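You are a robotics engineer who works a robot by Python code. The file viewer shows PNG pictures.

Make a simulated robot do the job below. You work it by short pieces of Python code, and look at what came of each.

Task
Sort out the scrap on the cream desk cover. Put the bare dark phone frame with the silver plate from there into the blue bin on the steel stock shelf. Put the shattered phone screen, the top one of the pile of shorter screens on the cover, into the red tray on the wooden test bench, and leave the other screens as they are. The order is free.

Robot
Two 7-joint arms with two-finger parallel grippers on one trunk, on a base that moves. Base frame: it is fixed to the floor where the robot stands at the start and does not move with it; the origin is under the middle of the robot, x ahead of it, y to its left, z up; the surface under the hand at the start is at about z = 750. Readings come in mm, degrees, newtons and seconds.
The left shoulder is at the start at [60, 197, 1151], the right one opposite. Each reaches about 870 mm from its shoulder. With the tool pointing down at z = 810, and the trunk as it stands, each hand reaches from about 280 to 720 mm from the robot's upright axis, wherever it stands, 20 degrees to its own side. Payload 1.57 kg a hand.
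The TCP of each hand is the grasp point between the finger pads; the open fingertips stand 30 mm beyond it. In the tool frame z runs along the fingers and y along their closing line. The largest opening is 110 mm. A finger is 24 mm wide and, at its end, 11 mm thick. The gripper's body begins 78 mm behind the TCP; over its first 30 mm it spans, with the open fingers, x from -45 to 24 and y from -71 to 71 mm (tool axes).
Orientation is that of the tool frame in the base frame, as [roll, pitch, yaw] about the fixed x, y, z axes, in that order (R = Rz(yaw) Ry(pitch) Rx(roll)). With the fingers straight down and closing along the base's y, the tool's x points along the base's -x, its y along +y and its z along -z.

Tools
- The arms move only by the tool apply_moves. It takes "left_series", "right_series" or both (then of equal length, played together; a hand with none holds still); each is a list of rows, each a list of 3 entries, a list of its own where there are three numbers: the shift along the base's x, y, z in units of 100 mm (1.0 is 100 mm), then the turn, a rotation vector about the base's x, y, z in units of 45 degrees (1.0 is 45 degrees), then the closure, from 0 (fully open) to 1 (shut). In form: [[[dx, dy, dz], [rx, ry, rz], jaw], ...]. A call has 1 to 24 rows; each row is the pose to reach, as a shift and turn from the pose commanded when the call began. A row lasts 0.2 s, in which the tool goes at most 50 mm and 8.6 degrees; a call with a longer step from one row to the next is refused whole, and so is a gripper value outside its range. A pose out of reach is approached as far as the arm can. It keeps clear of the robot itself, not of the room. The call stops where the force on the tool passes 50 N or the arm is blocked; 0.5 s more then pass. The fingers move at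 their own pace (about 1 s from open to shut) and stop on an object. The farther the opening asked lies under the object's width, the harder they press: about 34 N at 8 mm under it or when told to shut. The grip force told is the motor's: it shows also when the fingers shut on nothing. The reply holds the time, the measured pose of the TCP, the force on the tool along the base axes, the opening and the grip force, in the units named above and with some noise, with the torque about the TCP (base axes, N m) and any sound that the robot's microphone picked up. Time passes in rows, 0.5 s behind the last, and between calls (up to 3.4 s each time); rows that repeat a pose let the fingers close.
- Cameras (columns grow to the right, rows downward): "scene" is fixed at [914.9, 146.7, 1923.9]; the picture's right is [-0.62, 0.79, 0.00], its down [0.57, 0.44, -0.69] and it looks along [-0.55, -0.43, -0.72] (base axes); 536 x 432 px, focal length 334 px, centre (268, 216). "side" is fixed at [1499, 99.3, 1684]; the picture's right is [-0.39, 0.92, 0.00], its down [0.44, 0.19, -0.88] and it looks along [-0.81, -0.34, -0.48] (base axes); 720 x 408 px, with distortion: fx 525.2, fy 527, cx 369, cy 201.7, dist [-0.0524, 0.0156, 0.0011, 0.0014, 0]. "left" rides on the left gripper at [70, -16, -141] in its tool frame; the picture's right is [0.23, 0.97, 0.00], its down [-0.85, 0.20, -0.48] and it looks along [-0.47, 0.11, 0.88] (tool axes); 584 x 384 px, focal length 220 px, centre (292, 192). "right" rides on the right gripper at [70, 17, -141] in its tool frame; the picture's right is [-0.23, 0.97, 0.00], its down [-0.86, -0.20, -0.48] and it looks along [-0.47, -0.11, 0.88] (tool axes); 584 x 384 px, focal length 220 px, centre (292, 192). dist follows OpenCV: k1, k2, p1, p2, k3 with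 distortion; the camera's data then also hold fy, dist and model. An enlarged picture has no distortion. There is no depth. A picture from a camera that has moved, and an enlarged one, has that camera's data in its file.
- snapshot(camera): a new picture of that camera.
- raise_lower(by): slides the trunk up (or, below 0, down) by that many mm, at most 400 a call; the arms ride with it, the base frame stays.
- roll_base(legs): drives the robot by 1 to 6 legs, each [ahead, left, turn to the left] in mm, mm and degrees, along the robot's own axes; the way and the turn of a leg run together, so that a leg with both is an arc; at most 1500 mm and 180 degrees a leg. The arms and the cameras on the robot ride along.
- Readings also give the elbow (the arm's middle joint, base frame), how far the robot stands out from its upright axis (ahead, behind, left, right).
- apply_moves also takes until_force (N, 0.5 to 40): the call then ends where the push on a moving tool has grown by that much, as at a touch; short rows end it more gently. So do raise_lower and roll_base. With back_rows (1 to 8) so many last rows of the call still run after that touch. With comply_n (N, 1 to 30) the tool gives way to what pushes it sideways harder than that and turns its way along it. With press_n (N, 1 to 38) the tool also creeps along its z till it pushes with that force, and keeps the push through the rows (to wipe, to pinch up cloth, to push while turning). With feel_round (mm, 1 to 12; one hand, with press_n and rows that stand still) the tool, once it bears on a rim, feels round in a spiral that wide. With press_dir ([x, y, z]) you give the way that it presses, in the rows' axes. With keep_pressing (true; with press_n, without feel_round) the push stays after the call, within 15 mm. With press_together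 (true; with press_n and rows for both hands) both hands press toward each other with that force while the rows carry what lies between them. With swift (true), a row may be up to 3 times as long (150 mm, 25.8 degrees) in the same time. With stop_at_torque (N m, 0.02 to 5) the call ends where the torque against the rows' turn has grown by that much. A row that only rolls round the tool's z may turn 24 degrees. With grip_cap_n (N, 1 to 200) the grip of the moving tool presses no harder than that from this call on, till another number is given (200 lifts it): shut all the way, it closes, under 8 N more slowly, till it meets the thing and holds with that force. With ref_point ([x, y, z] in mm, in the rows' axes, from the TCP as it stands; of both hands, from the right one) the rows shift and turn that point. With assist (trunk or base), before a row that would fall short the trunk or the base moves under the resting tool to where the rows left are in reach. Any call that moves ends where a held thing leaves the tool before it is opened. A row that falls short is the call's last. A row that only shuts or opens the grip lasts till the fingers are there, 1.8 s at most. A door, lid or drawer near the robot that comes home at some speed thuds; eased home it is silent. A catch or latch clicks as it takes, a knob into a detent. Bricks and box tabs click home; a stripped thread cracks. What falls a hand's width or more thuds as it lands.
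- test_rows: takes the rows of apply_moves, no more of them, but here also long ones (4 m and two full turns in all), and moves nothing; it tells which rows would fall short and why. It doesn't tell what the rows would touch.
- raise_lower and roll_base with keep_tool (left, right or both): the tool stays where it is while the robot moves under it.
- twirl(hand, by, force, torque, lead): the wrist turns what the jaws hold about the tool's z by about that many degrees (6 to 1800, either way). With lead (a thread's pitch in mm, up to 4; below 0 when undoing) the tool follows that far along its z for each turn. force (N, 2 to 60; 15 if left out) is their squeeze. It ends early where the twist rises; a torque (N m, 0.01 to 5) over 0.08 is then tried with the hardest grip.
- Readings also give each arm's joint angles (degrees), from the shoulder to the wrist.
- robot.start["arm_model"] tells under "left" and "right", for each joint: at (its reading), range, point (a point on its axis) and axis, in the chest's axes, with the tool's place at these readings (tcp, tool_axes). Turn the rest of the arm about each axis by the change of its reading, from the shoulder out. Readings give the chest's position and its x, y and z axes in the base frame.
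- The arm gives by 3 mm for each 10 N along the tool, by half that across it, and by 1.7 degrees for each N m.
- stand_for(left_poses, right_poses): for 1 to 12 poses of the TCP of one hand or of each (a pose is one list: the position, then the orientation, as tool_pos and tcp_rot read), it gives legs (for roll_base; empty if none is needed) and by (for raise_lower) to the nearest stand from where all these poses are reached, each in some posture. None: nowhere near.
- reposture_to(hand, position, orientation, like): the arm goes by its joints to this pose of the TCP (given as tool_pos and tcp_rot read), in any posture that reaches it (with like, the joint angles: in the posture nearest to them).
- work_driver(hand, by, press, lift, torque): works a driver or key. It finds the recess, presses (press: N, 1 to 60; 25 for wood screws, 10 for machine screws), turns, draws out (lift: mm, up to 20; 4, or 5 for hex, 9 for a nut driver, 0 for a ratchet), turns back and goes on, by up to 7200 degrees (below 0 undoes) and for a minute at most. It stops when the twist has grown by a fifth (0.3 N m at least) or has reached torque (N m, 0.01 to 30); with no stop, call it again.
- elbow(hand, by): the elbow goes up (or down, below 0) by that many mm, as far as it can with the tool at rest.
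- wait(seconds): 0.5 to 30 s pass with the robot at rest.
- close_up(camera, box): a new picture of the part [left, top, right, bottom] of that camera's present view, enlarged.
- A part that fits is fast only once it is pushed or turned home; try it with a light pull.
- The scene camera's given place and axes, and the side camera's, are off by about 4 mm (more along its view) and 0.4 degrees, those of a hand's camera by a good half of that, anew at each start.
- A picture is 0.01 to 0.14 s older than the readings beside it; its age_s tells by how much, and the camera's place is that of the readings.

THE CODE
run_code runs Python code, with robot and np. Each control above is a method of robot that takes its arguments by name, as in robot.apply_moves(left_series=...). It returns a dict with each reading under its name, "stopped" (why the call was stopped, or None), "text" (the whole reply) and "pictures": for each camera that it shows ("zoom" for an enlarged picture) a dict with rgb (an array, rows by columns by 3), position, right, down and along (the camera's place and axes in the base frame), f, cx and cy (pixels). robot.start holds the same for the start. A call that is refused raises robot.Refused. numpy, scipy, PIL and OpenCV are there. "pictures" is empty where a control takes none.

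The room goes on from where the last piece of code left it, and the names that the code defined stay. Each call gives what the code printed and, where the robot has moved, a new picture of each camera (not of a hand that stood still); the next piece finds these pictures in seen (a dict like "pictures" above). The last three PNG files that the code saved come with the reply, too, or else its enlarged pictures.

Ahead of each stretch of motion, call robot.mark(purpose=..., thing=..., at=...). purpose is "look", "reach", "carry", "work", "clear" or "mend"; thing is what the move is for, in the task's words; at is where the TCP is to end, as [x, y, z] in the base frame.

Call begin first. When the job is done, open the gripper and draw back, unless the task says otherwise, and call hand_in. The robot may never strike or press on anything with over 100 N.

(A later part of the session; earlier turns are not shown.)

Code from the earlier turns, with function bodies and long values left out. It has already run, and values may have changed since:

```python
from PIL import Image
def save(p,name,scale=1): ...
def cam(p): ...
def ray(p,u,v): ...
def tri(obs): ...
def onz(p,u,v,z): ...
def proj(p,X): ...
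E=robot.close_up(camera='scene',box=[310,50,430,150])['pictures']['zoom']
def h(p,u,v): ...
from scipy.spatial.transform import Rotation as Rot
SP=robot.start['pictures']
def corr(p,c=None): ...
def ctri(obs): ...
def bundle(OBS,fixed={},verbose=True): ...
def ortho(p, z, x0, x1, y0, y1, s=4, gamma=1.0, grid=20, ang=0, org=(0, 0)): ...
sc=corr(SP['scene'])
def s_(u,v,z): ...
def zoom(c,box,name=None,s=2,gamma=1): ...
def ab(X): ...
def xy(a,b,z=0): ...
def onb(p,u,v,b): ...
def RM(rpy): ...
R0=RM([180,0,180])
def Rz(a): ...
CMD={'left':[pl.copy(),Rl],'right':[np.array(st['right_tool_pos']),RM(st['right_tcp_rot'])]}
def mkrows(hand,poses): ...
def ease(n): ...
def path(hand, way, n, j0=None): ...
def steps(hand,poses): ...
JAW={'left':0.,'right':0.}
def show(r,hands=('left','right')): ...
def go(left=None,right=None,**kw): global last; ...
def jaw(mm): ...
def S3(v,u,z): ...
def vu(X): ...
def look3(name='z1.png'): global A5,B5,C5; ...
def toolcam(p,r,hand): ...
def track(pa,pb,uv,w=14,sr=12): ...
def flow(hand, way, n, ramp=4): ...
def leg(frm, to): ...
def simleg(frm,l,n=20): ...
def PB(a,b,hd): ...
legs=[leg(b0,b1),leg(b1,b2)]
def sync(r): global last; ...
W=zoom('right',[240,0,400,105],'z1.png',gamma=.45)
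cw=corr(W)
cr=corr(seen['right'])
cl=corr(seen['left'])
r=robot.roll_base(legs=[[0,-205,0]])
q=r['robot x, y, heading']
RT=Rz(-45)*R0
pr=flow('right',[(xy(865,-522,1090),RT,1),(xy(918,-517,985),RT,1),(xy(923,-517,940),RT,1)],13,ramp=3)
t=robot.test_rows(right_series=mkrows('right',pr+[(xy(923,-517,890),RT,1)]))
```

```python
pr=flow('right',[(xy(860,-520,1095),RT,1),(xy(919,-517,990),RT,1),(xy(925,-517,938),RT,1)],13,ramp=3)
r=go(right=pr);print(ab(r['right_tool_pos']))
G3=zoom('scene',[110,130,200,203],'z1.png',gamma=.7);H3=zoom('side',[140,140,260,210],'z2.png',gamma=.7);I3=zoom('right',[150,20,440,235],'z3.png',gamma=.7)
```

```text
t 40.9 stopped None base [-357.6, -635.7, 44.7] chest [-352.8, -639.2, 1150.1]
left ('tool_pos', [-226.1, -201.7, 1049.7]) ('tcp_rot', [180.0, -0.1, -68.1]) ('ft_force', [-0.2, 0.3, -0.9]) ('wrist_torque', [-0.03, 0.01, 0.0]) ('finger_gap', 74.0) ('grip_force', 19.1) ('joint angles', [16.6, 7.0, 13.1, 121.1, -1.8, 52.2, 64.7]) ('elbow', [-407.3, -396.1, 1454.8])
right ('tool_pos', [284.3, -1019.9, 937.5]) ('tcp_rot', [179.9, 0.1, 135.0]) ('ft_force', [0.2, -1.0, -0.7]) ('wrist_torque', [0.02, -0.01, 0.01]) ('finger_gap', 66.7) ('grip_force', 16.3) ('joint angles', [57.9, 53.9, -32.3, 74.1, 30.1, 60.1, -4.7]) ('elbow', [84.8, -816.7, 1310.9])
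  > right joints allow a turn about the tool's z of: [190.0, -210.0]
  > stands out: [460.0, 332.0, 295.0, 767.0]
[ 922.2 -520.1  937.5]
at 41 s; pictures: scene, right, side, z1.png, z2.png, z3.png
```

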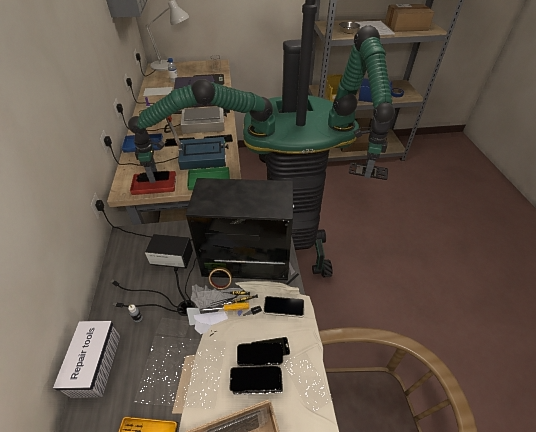

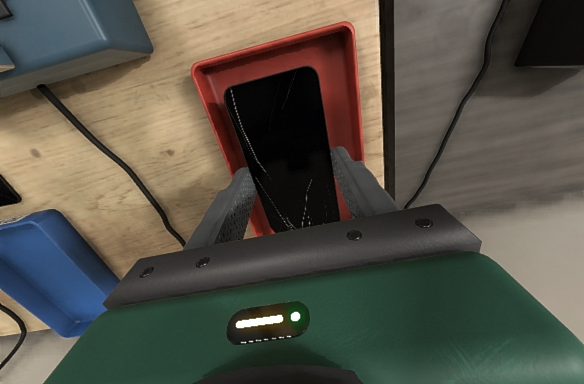

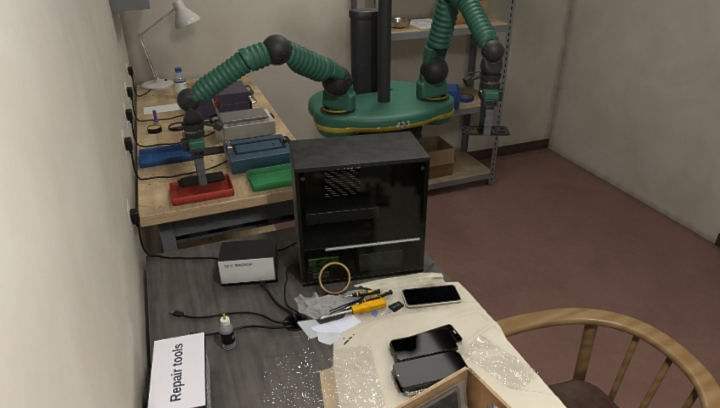

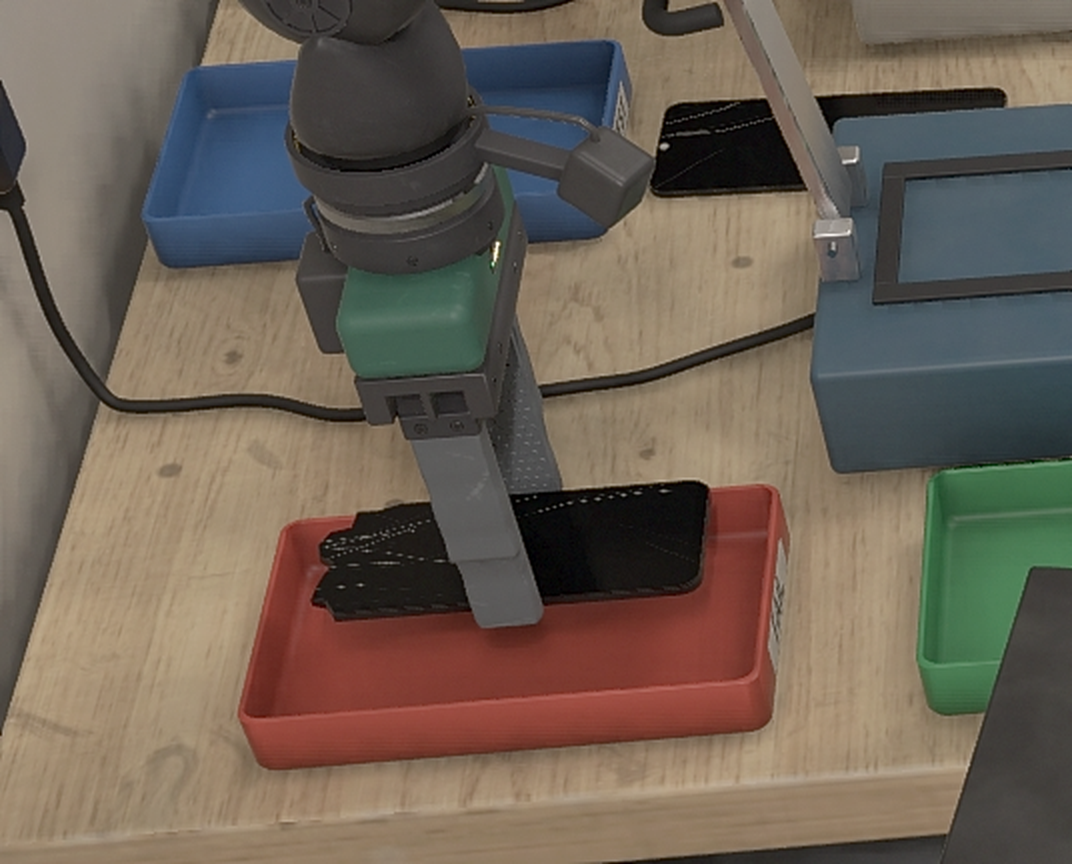

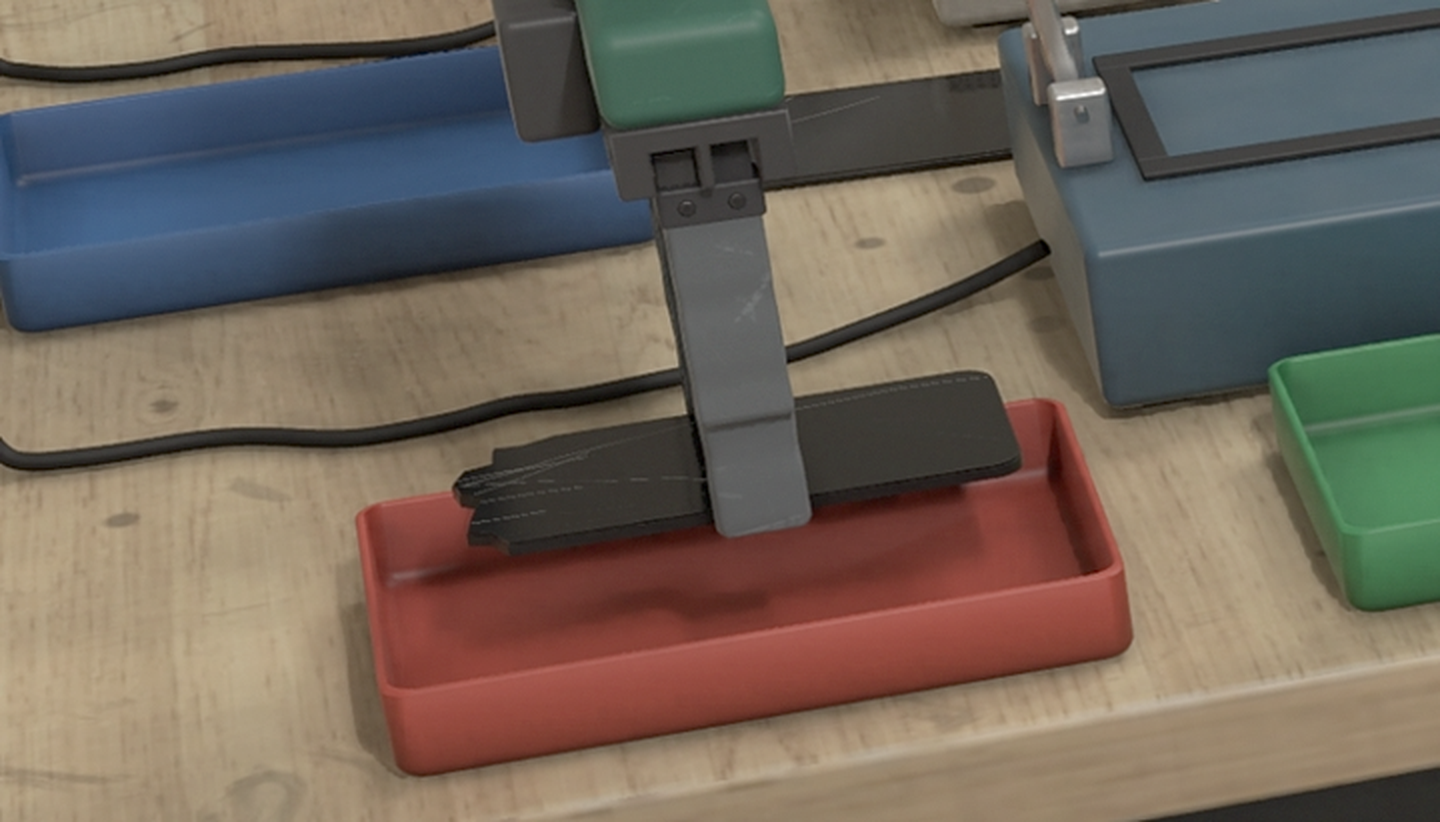

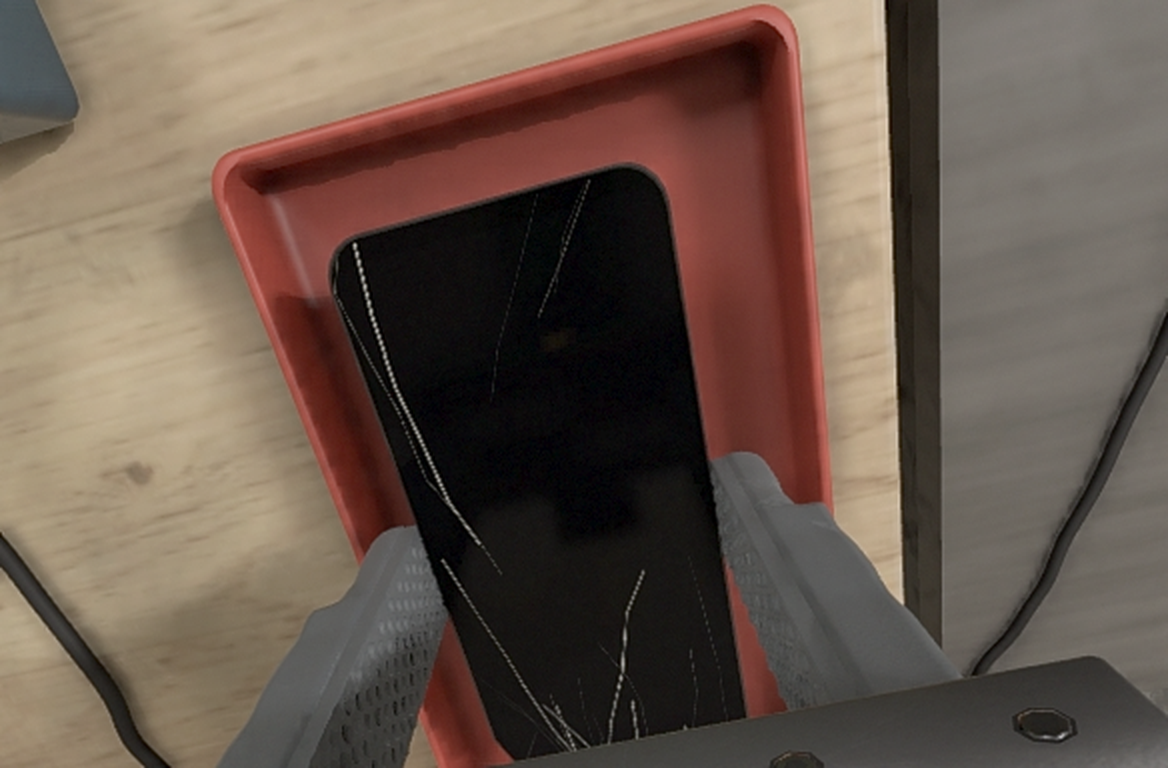

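```python
ci=corr(I3)
print('rim',[ab(onz(ci,u/2,v/2,888)) for u,v in ((212,195),(358,560),(800,40),(832,500),(240,148),(750,6))])
print('tip',ab(ctri([h(G3,481,629),h(H3,724,537)])[0]),ab(ctri([h(G3,538,625),h(H3,808,524)])[0]))
ps=[(xy(926.5,-515.5,z),RT,1) for z in (932,920,909,902)]
r=go(right=ps)
ps=[(xy(926.5,-515.5,z),RT,1) for z in (899.5,897.5,896,894.5,893,891.5,890,888.5,887,885.5)]
r=go(right=ps,until_force=2.5);print(ab(r['right_tool_pos']))
G3=zoom('scene',[110,140,200,213],'z1.png',gamma=.7);I3=zoom('right',[150,0,440,215],'z3.png',gamma=.7)
```

```text
rim [array([ 834.7, -579.1,  888. ]), array([ 922.8, -579. ,  888. ]), array([ 836. , -453.9,  888. ]), array([ 934.6, -454.7,  888. ]), array([ 828. , -569.6,  888. ]), array([ 828.4, -462.8,  888. ])]
tip [ 934.2 -476.6  908.7] [ 911.9 -474.9  909.5]
t 42.6 stopped None base [-357.6, -635.7, 44.7] chest [-352.8, -639.2, 1150.1]
left ('tool_pos', [-226.0, -201.8, 1049.7]) ('tcp_rot', [180.0, -0.1, -68.1]) ('ft_force', [-0.2, -0.9, -0.7]) ('wrist_torque', [0.01, 0.04, 0.02]) ('finger_gap', 74.0) ('grip_force', 19.1) ('joint angles', [16.6, 7.0, 13.1, 121.1, -1.8, 52.2, 64.7]) ('elbow', [-407.3, -396.1, 1454.8])
right ('tool_pos', [290.0, -1020.1, 903.0]) ('tcp_rot', [179.8, 0.0, 135.0]) ('ft_force', [-0.3, -0.9, -0.1]) ('wrist_torque', [-0.01, 0.01, 0.06]) ('finger_gap', 66.7) ('grip_force', 16.3) ('joint angles', [58.7, 58.0, -30.7, 72.9, 31.3, 57.1, -4.7]) ('elbow', [94.3, -823.7, 1289.0])
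  > right joints allow a turn about the tool's z of: [190.0, -210.0]
  > stands out: [460.0, 332.0, 295.0, 770.0]
t 44.4 stopped stopped in row 6 (right hand): the force on the tool changed by as much as was asked; the commanded pose now lies on the row's line, as far along as the tool got base [-357.6, -635.7, 44.7] chest [-352.9, -639.1, 1150.1]
left ('tool_pos', [-226.1, -201.7, 1049.7]) ('tcp_rot', [180.0, -0.1, -68.1]) ('ft_force', [1.1, -0.2, -0.9]) ('wrist_torque', [-0.05, 0.0, -0.02]) ('finger_gap', 74.0) ('grip_force', 19.2) ('joint angles', [16.6, 7.0, 13.1, 121.1, -1.8, 52.2, 64.8]) ('elbow', [-407.3, -396.1, 1454.8])
right ('tool_pos', [289.7, -1019.7, 895.3]) ('tcp_rot', [179.8, 0.0, 134.9]) ('ft_force', [-0.1, 0.0, 0.2]) ('wrist_torque', [0.0, 0.03, -0.01]) ('finger_gap', 66.7) ('grip_force', 16.7) ('joint angles', [59.0, 58.9, -30.3, 72.6, 31.5, 56.5, -4.8]) ('elbow', [94.6, -822.2, 1284.5])
  > right joints allow a turn about the tool's z of: [190.0, -210.0]
  > stands out: [460.0, 332.0, 295.0, 771.0]
  > stopped in row 6 (right hand): the force on the tool changed by as much as was asked; the commanded pose now lies on the row's line, as far along as the tool got
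[ 925.9 -516.2  895.3]
at 44 s; pictures: scene, right, side, z1.png, z3.png
```

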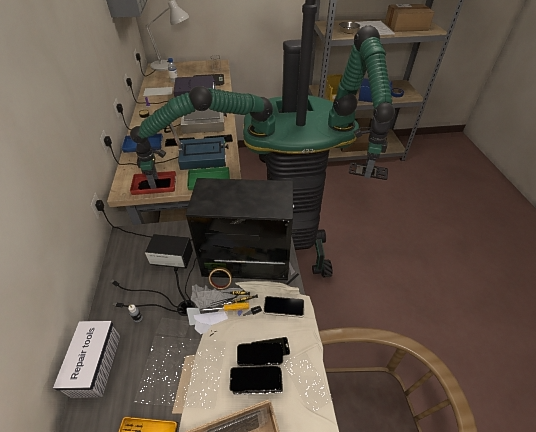

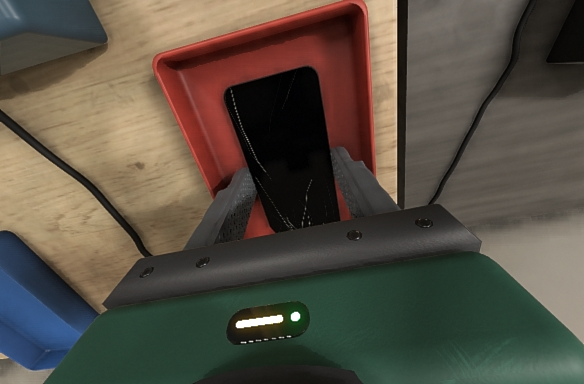

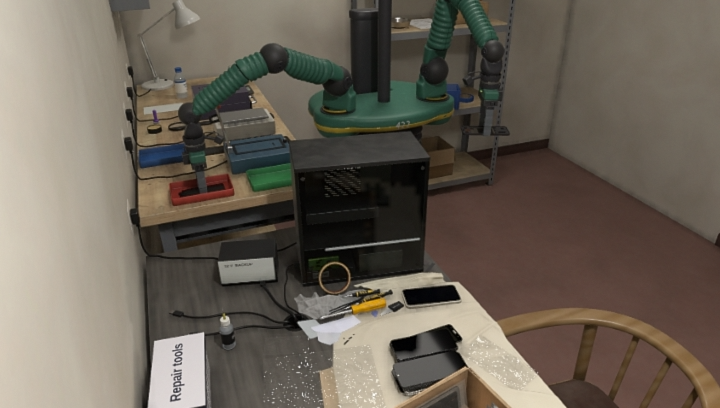

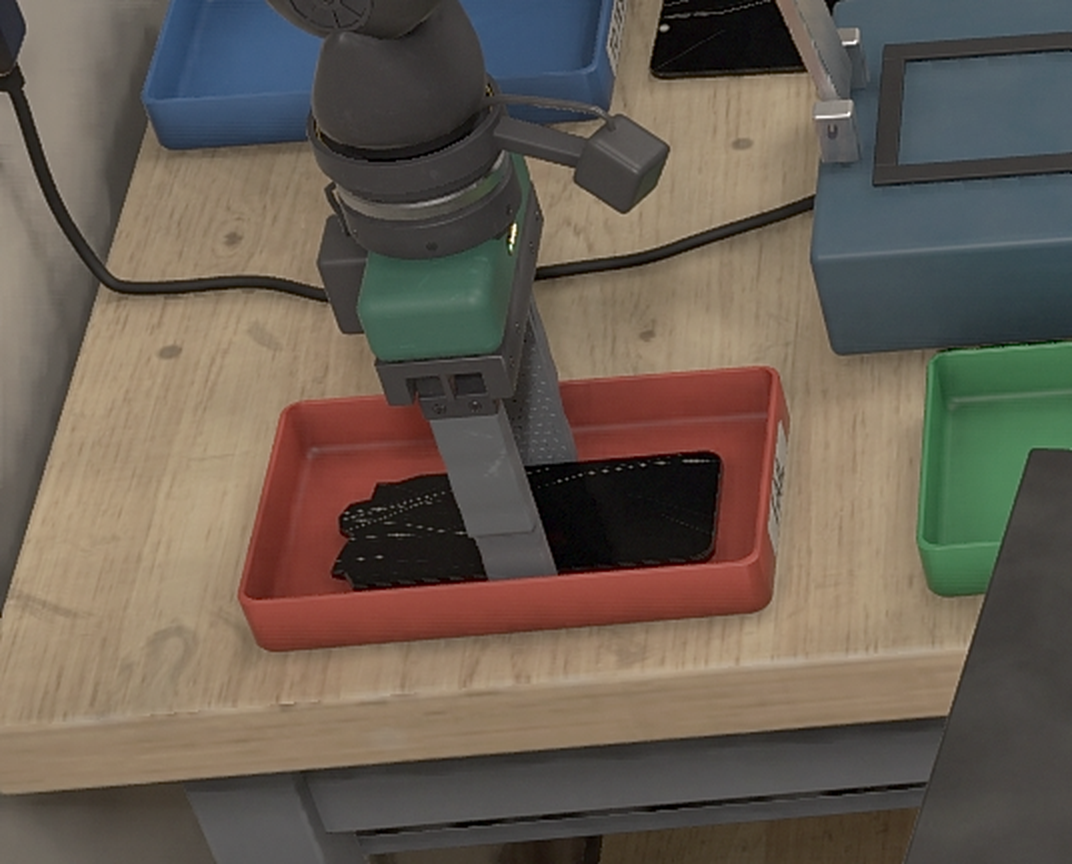

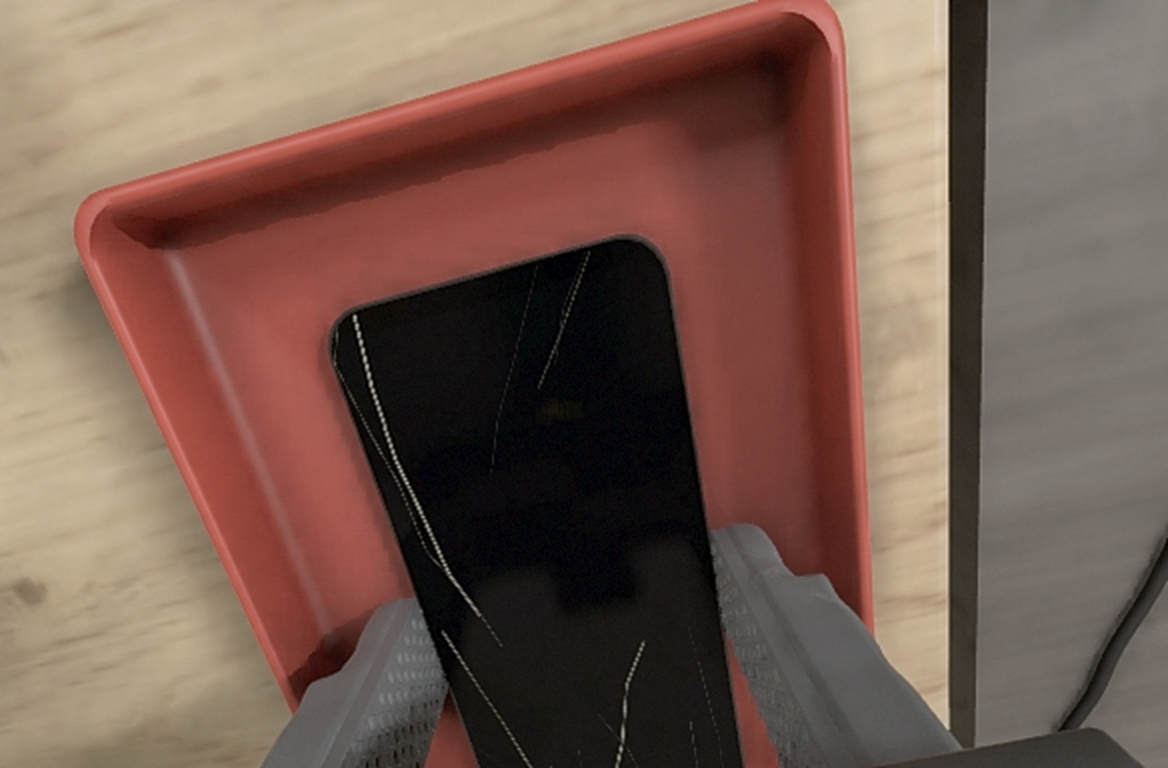

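```python
p0=CMD['right'][0].copy();CMD['right'][1]=RT
end=xy(667,-502,1130)
robot.mark(purpose='clear',thing='shattered phone screen',at=end.tolist())
JAW['right']=jaw(80)
pr=[(p0,RT,jaw(80))]+flow('right',[(p0+[0,0,50],RT,jaw(80)),(xy(860,-513,1040),RT,jaw(100)),(end,RT,0)],14,ramp=3)
print(steps('right',pr))
r=go(right=pr)
G4=zoom('scene',[110,140,200,213],'z1.png',gamma=.7)
```

```text
(np.float64(34.95845758482815), np.float64(0.0))
t 48.2 stopped None base [-357.6, -635.7, 44.7] chest [-353.8, -637.5, 1150.9]
left ('tool_pos', [-226.4, -201.4, 1049.6]) ('tcp_rot', [180.0, -0.1, -68.1]) ('ft_force', [-0.4, 0.3, -0.6]) ('wrist_torque', [-0.04, -0.01, 0.01]) ('finger_gap', 74.0) ('grip_force', 19.1) ('joint angles', [16.5, 7.0, 13.2, 121.0, -1.9, 52.2, 65.0]) ('elbow', [-407.3, -396.1, 1454.8])
right ('tool_pos', [116.9, -824.5, 1131.0]) ('tcp_rot', [179.8, 0.1, 134.9]) ('ft_force', [-0.6, -0.7, -0.1]) ('wrist_torque', [-0.01, -0.03, 0.02]) ('finger_gap', 107.7) ('grip_force', 0.0) ('joint angles', [22.4, -7.6, -36.5, 119.2, -4.8, 66.8, 32.9]) ('elbow', [-177.8, -758.5, 1464.6])
  > right joints allow a turn about the tool's z of: [140.0, -210.0]
  > stands out: [460.0, 332.0, 295.0, 515.0]
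at 48 s; pictures: scene, right, side, z1.png
```

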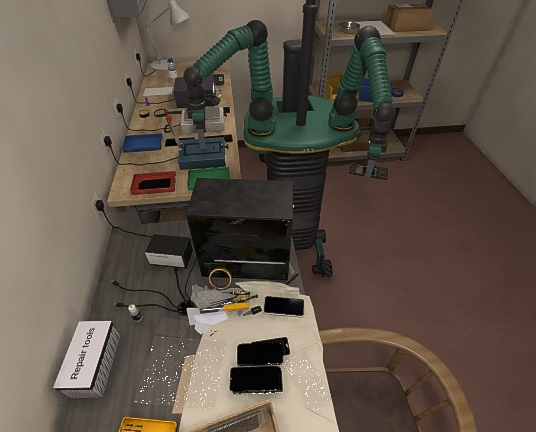

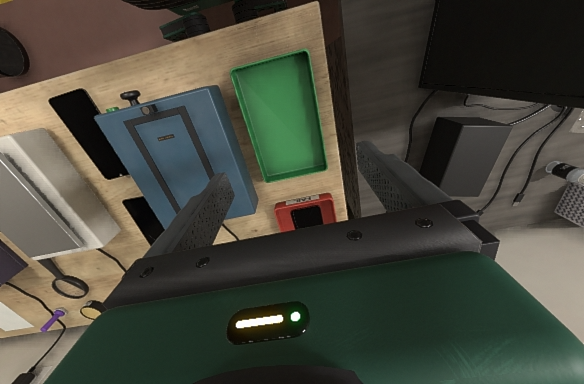

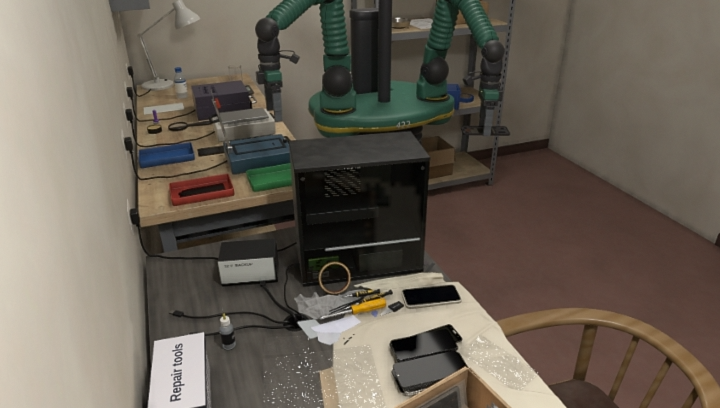

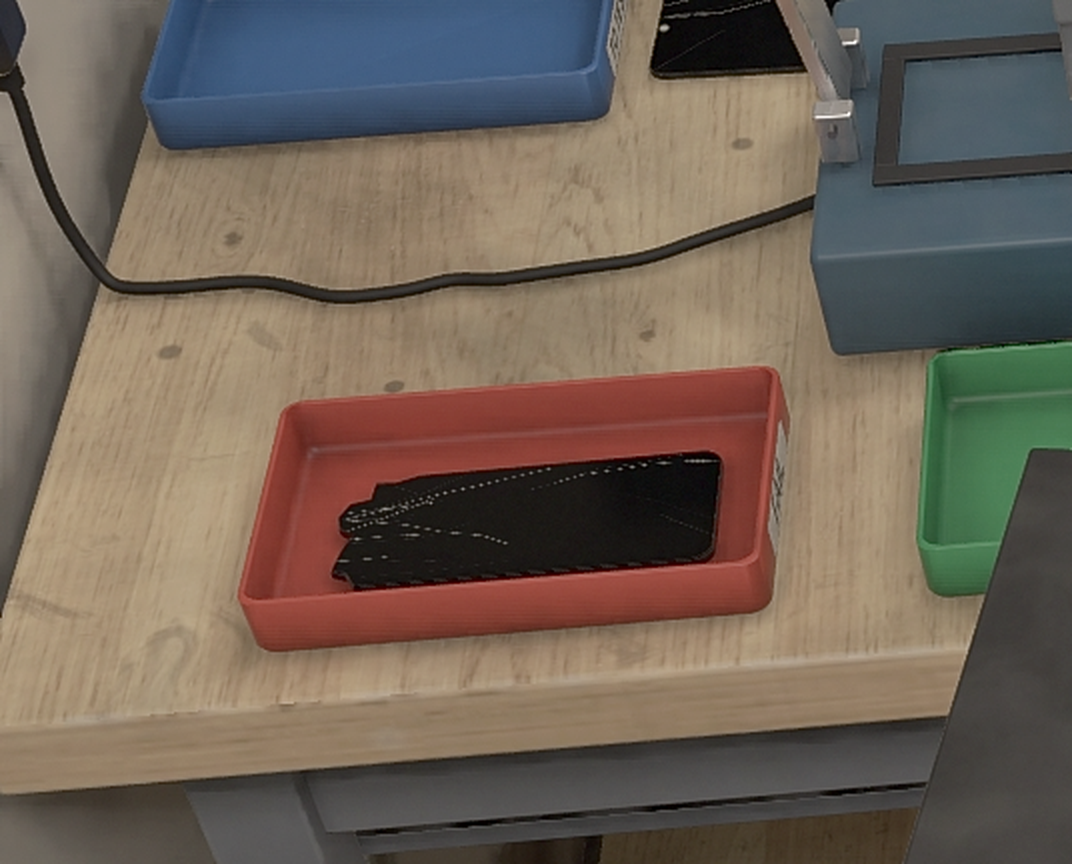

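```python
Lp=robot.snapshot(camera='left')['pictures']['left'];Lp['cam']='left'
print('shelf foot',ab(onz(corr(Lp),512,217,0)))
b0=tuple(last['robot x, y, heading']);b1=PB(-270,-860,106);b2=PB(-680,-985,172)
legs=[leg(b0,b1),leg(b1,b2)];print(legs)
for q in simleg(b0,legs[0],10)+simleg(b1,legs[1],5):
    print(ab([q[0],q[1],0])[:2],round(q[2]),*[ab(Rz(q[2]).apply([x,y,0])+[q[0],q[1],0])[:2].round() for x,y in ((295,-240),(-305,-240),(170,-130),(120,-270),(200,-470),(410,300))])
```

```text
shelf foot [-1025.4 -1599.4     0. ]
[[104.7, 506.1, 61.3], [441.7, 101.6, 66.0]]
[ 145.6 -694.4] 51 [ 354. -377.] [ 415. -973.] [ 258. -512.] [ 402. -548.] [ 593. -448.] [-195. -317.]
[  94.  -691.8] 57 [ 268. -354.] [ 392. -940.] [ 186. -499.] [ 333. -518.] [ 512. -399.] [-284. -353.]
[  42.4 -694.8] 63 [ 179. -340.] [ 365. -910.] [ 113. -493.] [ 262. -497.] [ 427. -359.] [-370. -398.]
[  -8.6 -703.3] 69 [  89. -336.] [ 335. -883.] [  40. -495.] [ 188. -483.] [ 338. -328.] [-450. -453.]
[ -58.4 -717.2] 75 [  -0. -341.] [ 303. -859.] [ -32. -505.] [ 114. -477.] [ 246. -307.] [-524. -515.]
[-106.4 -736.4] 81 [ -89. -356.] [ 268. -839.] [-103. -522.] [  39. -479.] [ 153. -296.] [-591. -585.]
[-152.1 -760.5] 88 [-175. -381.] [ 231. -823.] [-171. -547.] [ -35. -489.] [  58. -295.] [-650. -662.]
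[-194.9 -789.4] 94 [-258. -414.] [ 193. -810.] [-237. -580.] [-107. -507.] [ -35. -304.] [-701. -745.]
[-234.5 -822.7] 100 [-338. -457.] [ 153. -802.] [-299. -619.] [-177. -533.] [-128. -323.] [-742. -832.]
[-270.2 -860. ] 106 [-412. -507.] [ 113. -798.] [-356. -664.] [-244. -566.] [-217. -352.] [-774. -924.]
[-359.4 -845.1] 119 [-578. -534.] [  -1. -697.] [-488. -674.] [-401. -553.] [-424. -338.] [ -836. -1022.]
[-449.9 -851.1] 132 [-734. -598.] [-134. -625.] [-614. -713.] [-557. -576.] [-628. -372.] [ -873. -1132.]
[-536.6 -877.5] 146 [-871. -696.] [-281. -585.] [-728. -781.] [-704. -634.] [-820. -452.] [ -884. -1248.]
[-615. -923.] 159 [-982. -822.] [-433. -580.] [-823. -873.] [-834. -724.] [-988. -574.] [ -869. -1363.]
[-680.9 -985.3] 172 [-1061.  -971.] [-582. -610.] [-895. -984.] [-939. -842.] [-1123.  -730.] [ -828. -1472.]
at 48 s; pictures: none, as the robot has not moved
```

```python
print('desk panel foot',ab(onz(cw,320,290,0)))
b1=PB(-250,-915,104)
legs=[leg(b0,b1),leg(b1,b2)];print(legs)
for q in simleg(b0,legs[0],10)[:4]+simleg(b1,legs[1],5):
    print(ab([q[0],q[1],0])[:2],round(q[2]),*[ab(Rz(q[2]).apply([x,y,0])+[q[0],q[1],0])[:2].round() for x,y in ((295,-240),(-305,-240),(170,-130),(120,-270),(200,-470),(410,300))])
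robot.mark(purpose='carry',thing='bare dark phone frame with the silver plate',at=[-1638,-747,636])
r=robot.roll_base(legs=legs);sync(r)
q=r['robot x, y, heading'];print(ab([q[0],q[1],0]),ab(r['left_tool_pos']))
```

```text
desk panel foot [ 551.8 -360.3    0. ]
[[35.1, 516.3, 59.3], [459.6, 50.3, 68.0]]
[ 144.9 -701.3] 51 [ 355. -384.] [ 414. -981.] [ 258. -519.] [ 402. -555.] [ 593. -456.] [-194. -323.]
[  93.3 -705.5] 57 [ 269. -368.] [ 390. -956.] [ 187. -513.] [ 334. -534.] [ 514. -415.] [-283. -364.]
[  42.5 -715.1] 62 [ 183. -362.] [ 363. -934.] [ 115. -514.] [ 264. -519.] [ 431. -383.] [-367. -414.]
[  -7.1 -729.8] 68 [  96. -364.] [ 334. -914.] [  45. -522.] [ 193. -512.] [ 345. -359.] [-445. -473.]
[-338.  -886.5] 118 [-548. -569.] [  25. -749.] [-461. -712.] [-372. -593.] [-388. -378.] [ -819. -1050.]
[-430.2 -879.5] 131 [-709. -620.] [-110. -660.] [-591. -738.] [-532. -602.] [-599. -397.] [ -859. -1152.]
[-521.4 -894.3] 145 [-853. -708.] [-262. -606.] [-711. -795.] [-686. -649.] [-799. -465.] [ -874. -1260.]
[-606.7 -930.2] 158 [-973. -827.] [-422. -589.] [-814. -878.] [-824. -730.] [-977. -578.] [ -864. -1368.]
[-681.  -985.2] 172 [-1061.  -971.] [-582. -610.] [-895. -984.] [-939. -842.] [-1124.  -730.] [ -828. -1472.]
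t 54.6 stopped None base [-1158.2, -202.1, 170.4] chest [-1164.1, -201.0, 1150.0]
left ('tool_pos', [-1595.3, -351.1, 1049.1]) ('tcp_rot', [179.9, -0.1, 57.6]) ('ft_force', [0.3, -0.7, -1.2]) ('wrist_torque', [0.03, 0.01, 0.0]) ('finger_gap', 74.0) ('grip_force', 18.6) ('joint angles', [16.5, 7.1, 13.2, 120.9, -1.9, 52.3, 65.1]) ('elbow', [-1330.1, -387.4, 1452.5])
right ('tool_pos', [-1284.2, 290.2, 1129.0]) ('tcp_rot', [179.9, 0.2, -99.5]) ('ft_force', [-0.5, -1.0, 0.8]) ('wrist_torque', [-0.02, -0.02, 0.0]) ('finger_gap', 107.7) ('grip_force', 0.1) ('joint angles', [22.5, -7.5, -36.6, 119.1, -4.8, 66.8, 32.7]) ('elbow', [-1166.3, 15.2, 1460.9])
  > stands out: [460.0, 329.0, 308.0, 515.0]
  > cut short: leg 1, 2
[-676.1 -961.9    0. ] [ -879.8 -1376.3  1049.1]
at 55 s; pictures: scene, right, left, side
```

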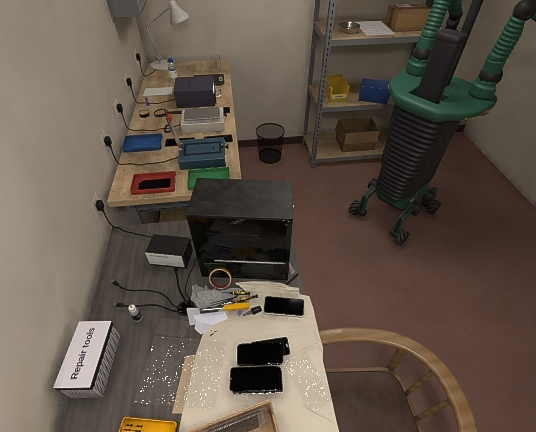

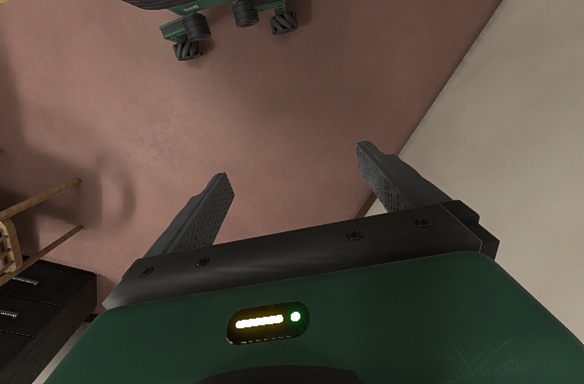

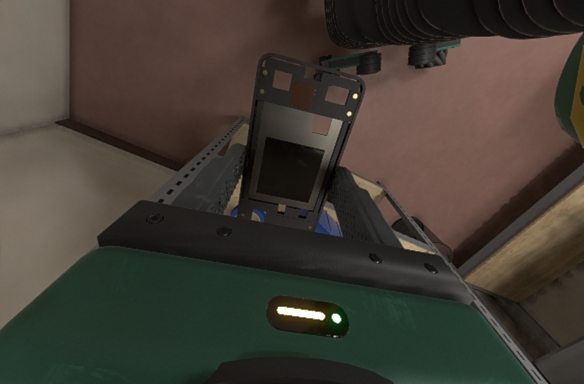

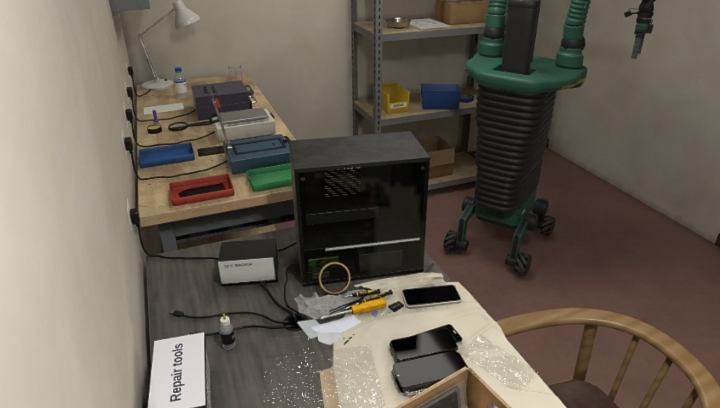

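```python
print(r['text'][-700:])
a=np.asarray(SP['scene']['rgb']).astype(float);b=np.asarray(seen['scene']['rgb']).astype(float)
a2=np.asarray(SP['side']['rgb']).astype(float);b2_=np.asarray(seen['side']['rgb']).astype(float)
d1=np.clip(np.abs(a-b*np.median(a/(b+1)))*4,0,255)[:408];d2=np.clip(np.abs(a2-b2_*np.median(a2/(b2_+1)))*4,0,255)
Image.fromarray(np.hstack([d1,d2]).astype('uint8')).save('z1.png')
E2=zoom('scene',[320,20,420,120],'z2.png',gamma=.6);F2=zoom('side',[375,20,495,125],'z3.png',gamma=.6)
```

```text
ip_force: 18.6
left_joint angles: [16.5, 7.1, 13.2, 120.9, -1.9, 52.3, 65.1]
left_elbow: [-1330.1, -387.4, 1452.5]
right_tool_pos: [-1284.2, 290.2, 1129.0]
right_tcp_rot: [179.9, 0.2, -99.5]
right_ft_force: [-0.5, -1.0, 0.8]
right_wrist_torque: [-0.02, -0.02, 0.0]
right_finger_gap: 107.7
right_grip_force: 0.1
right_joint angles: [22.5, -7.5, -36.6, 119.1, -4.8, 66.8, 32.7]
right_elbow: [-1166.3, 15.2, 1460.9]
trunk travel left (down, up): [-646.0, 344.0]
robot x, y, heading: [-1158.2, -202.1, 170.4]
stands out: [460.0, 329.0, 308.0, 515.0]
chest position: [-1164.1, -201.0, 1150.0]
chest axes: [[-0.9855, 0.1699, -0.0017], [-0.1699, -0.9855, 0.0006], [-0.0016, 0.0009, 1.0]]
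cut short: leg 1, 2
at 55 s; pictures: z1.png, z2.png, z3.png
```

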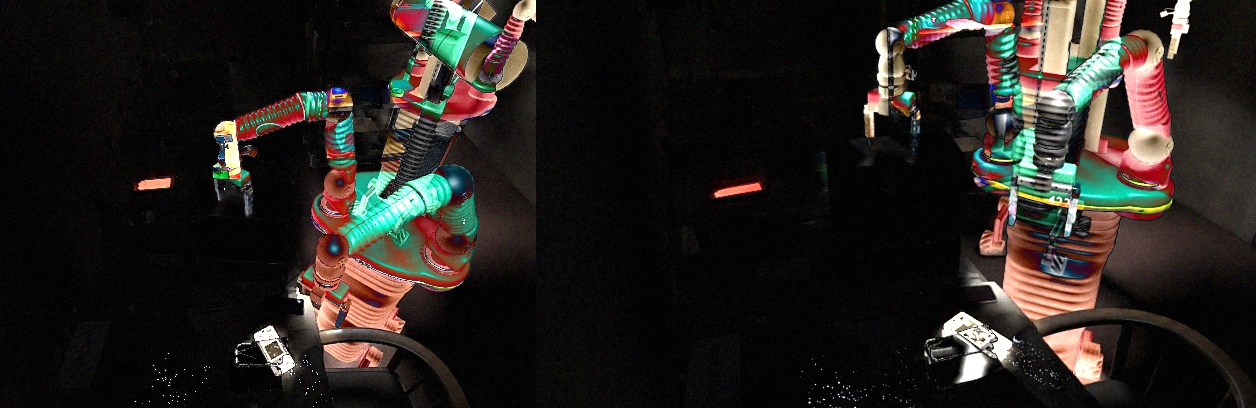

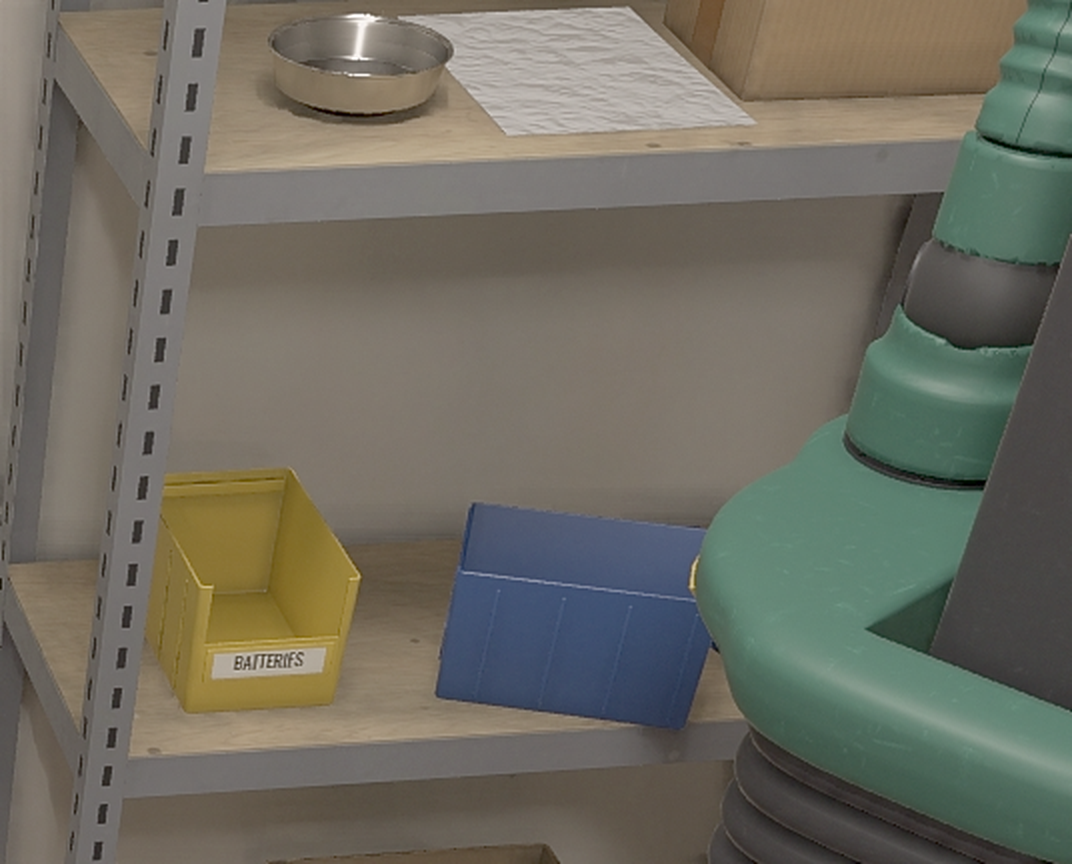

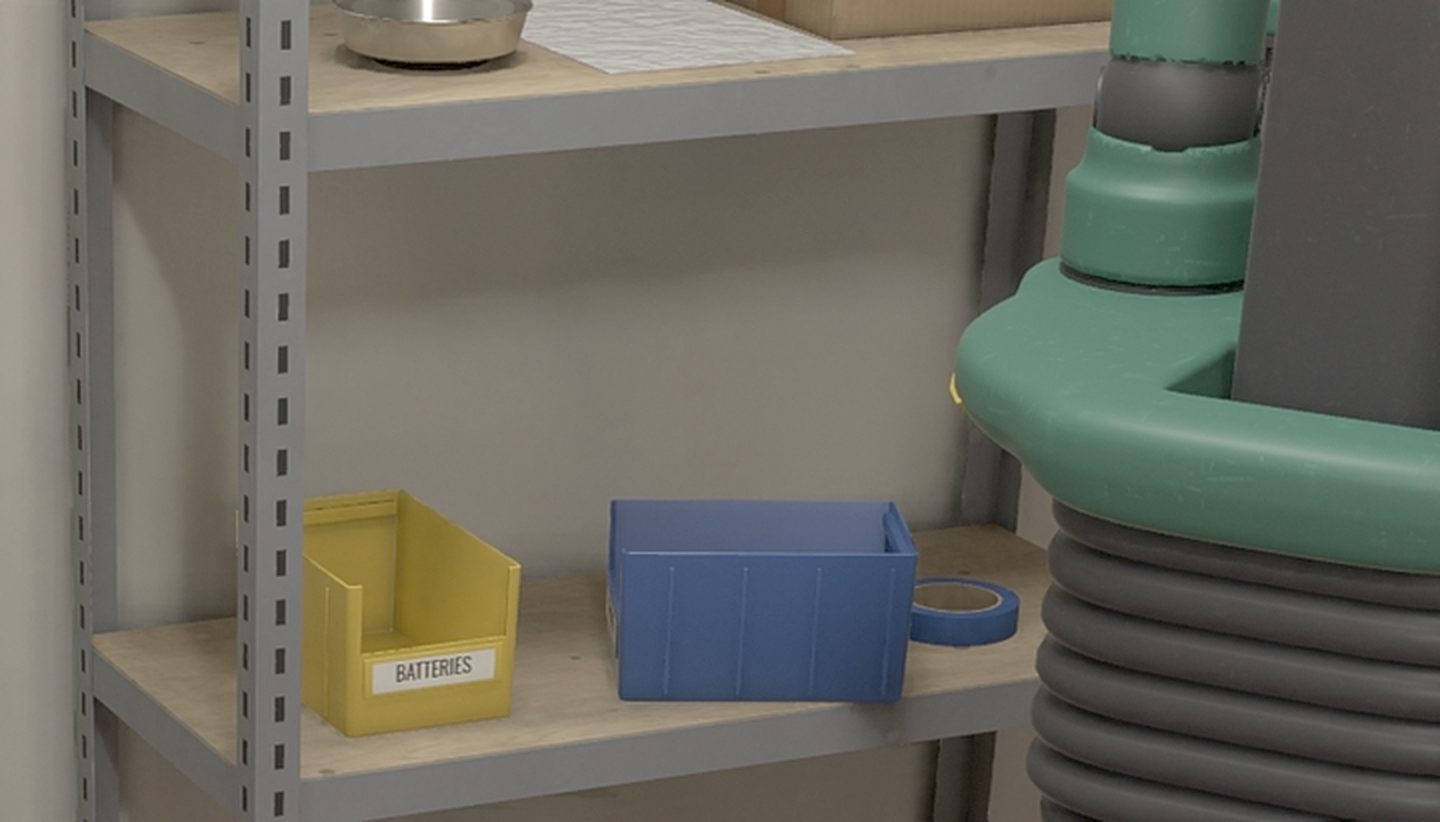

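```python
NEW={'binNR':[h(E,722,345),h(F2,917,554)],'binFR':[h(E,727,272),h(F2,894,502)],'binNL':[h(E2,459,571),h(F2,624,551)],'binFL':[h(E2,472,504),h(F2,613,501)],'binNRb':[h(E2,683,728),h(F2,899,701)],
'beamspot':[h(E2,882,155),h(F2,990,74)],'knotU':[h(E2,653,145),h(F2,762,72)],'knotL':[h(E2,153,750),h(F2,326,771)],'paper1':[h(E2,507,135),h(F2,611,73)],'paper2':[h(E2,756,123),h(F2,857,53)],'beamL':[h(E2,197,227),h(F2,308,173)],'beamL2':[h(E2,124,798),h(F2,300,822)]}
for k,o in NEW.items(): X,rr=ctri(o);print(k,ab(X),rr)
AM=robot.start['arm_model']['left']
def fk(q,cp,cR):
    Rr=Rot.identity();t=np.zeros(3);pts=[]
    for i in range(7):
        p=np.array(AM['point'][i]);ax=np.array(AM['axis'][i]);pts.append(Rr.apply(p)+t)
        Ri=Rot.from_rotvec(ax/np.linalg.norm(ax)*np.radians(q[i]-AM['at'][i]))
        t=t+Rr.apply(p-Ri.apply(p));Rr=Rr*Ri
    tcp=Rr.apply(AM['tcp'])+t;Rt=Rr*Rot.from_matrix(np.array(AM['tool_axes']).T)
    return cR.apply(tcp)+cp,cR*Rt,cR.apply(np.array(pts))+cp
def chest(r): return np.array(r['chest position']),Rot.from_matrix(np.array(r['chest axes']).T)
cp,cR=chest(last);tcp,Rt,pts=fk(last['left_joint angles'],cp,cR)
print(tcp,Rt.as_euler('xyz',degrees=True),pts[3]);print([ab(p) for p in pts])
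Lz=zoom('left',[210,130,440,270],'z1.png',gamma=.5)
```

```text
binNR [ -704.  -1569.2   726.2] [0.0, 0.0]
binFR [ -767.3 -1713.3   722.4] [0.8, 0.8]
binNL [ -492.7 -1660.6   726.9] [0.5, 0.5]
binFL [ -548.8 -1791.3   726. ] [0.4, 0.4]
binNRb [ -706.6 -1582.    601.2] [0.2, 0.2]
beamspot [ -752.6 -1602.8  1082.9] [0.5, 0.5]
knotU [ -558.8 -1607.6  1097.2] [0.4, 0.4]
knotL [ -212.8 -1604.    601.9] [0.3, 0.3]
paper1 [ -447.9 -1636.2  1099.7] [0.8, 0.8]
paper2 [ -657.2 -1639.6  1098.7] [0.7, 0.7]
beamL [ -190.  -1599.3  1055.3] [0.5, 0.5]
beamL2 [ -180.6 -1574.8   574. ] [1.6, 1.6]
[-1591.6  -352.9  1050.2] [180.   -0.2  57.5] [-1328.1  -387.7  1454.8]
[array([ -613.8, -1161. ,  1050.8]), array([ -613.7, -1161. ,  1150.8]), array([ -620.8, -1170.1,  1243.3]), array([ -665. , -1213.2,  1454.8]), array([ -743.7, -1274.9,  1422.2]), array([ -875.8, -1375.7,  1293.2]), array([ -875.8, -1375.5,  1223.2])]
at 55 s; pictures: z1.png
```

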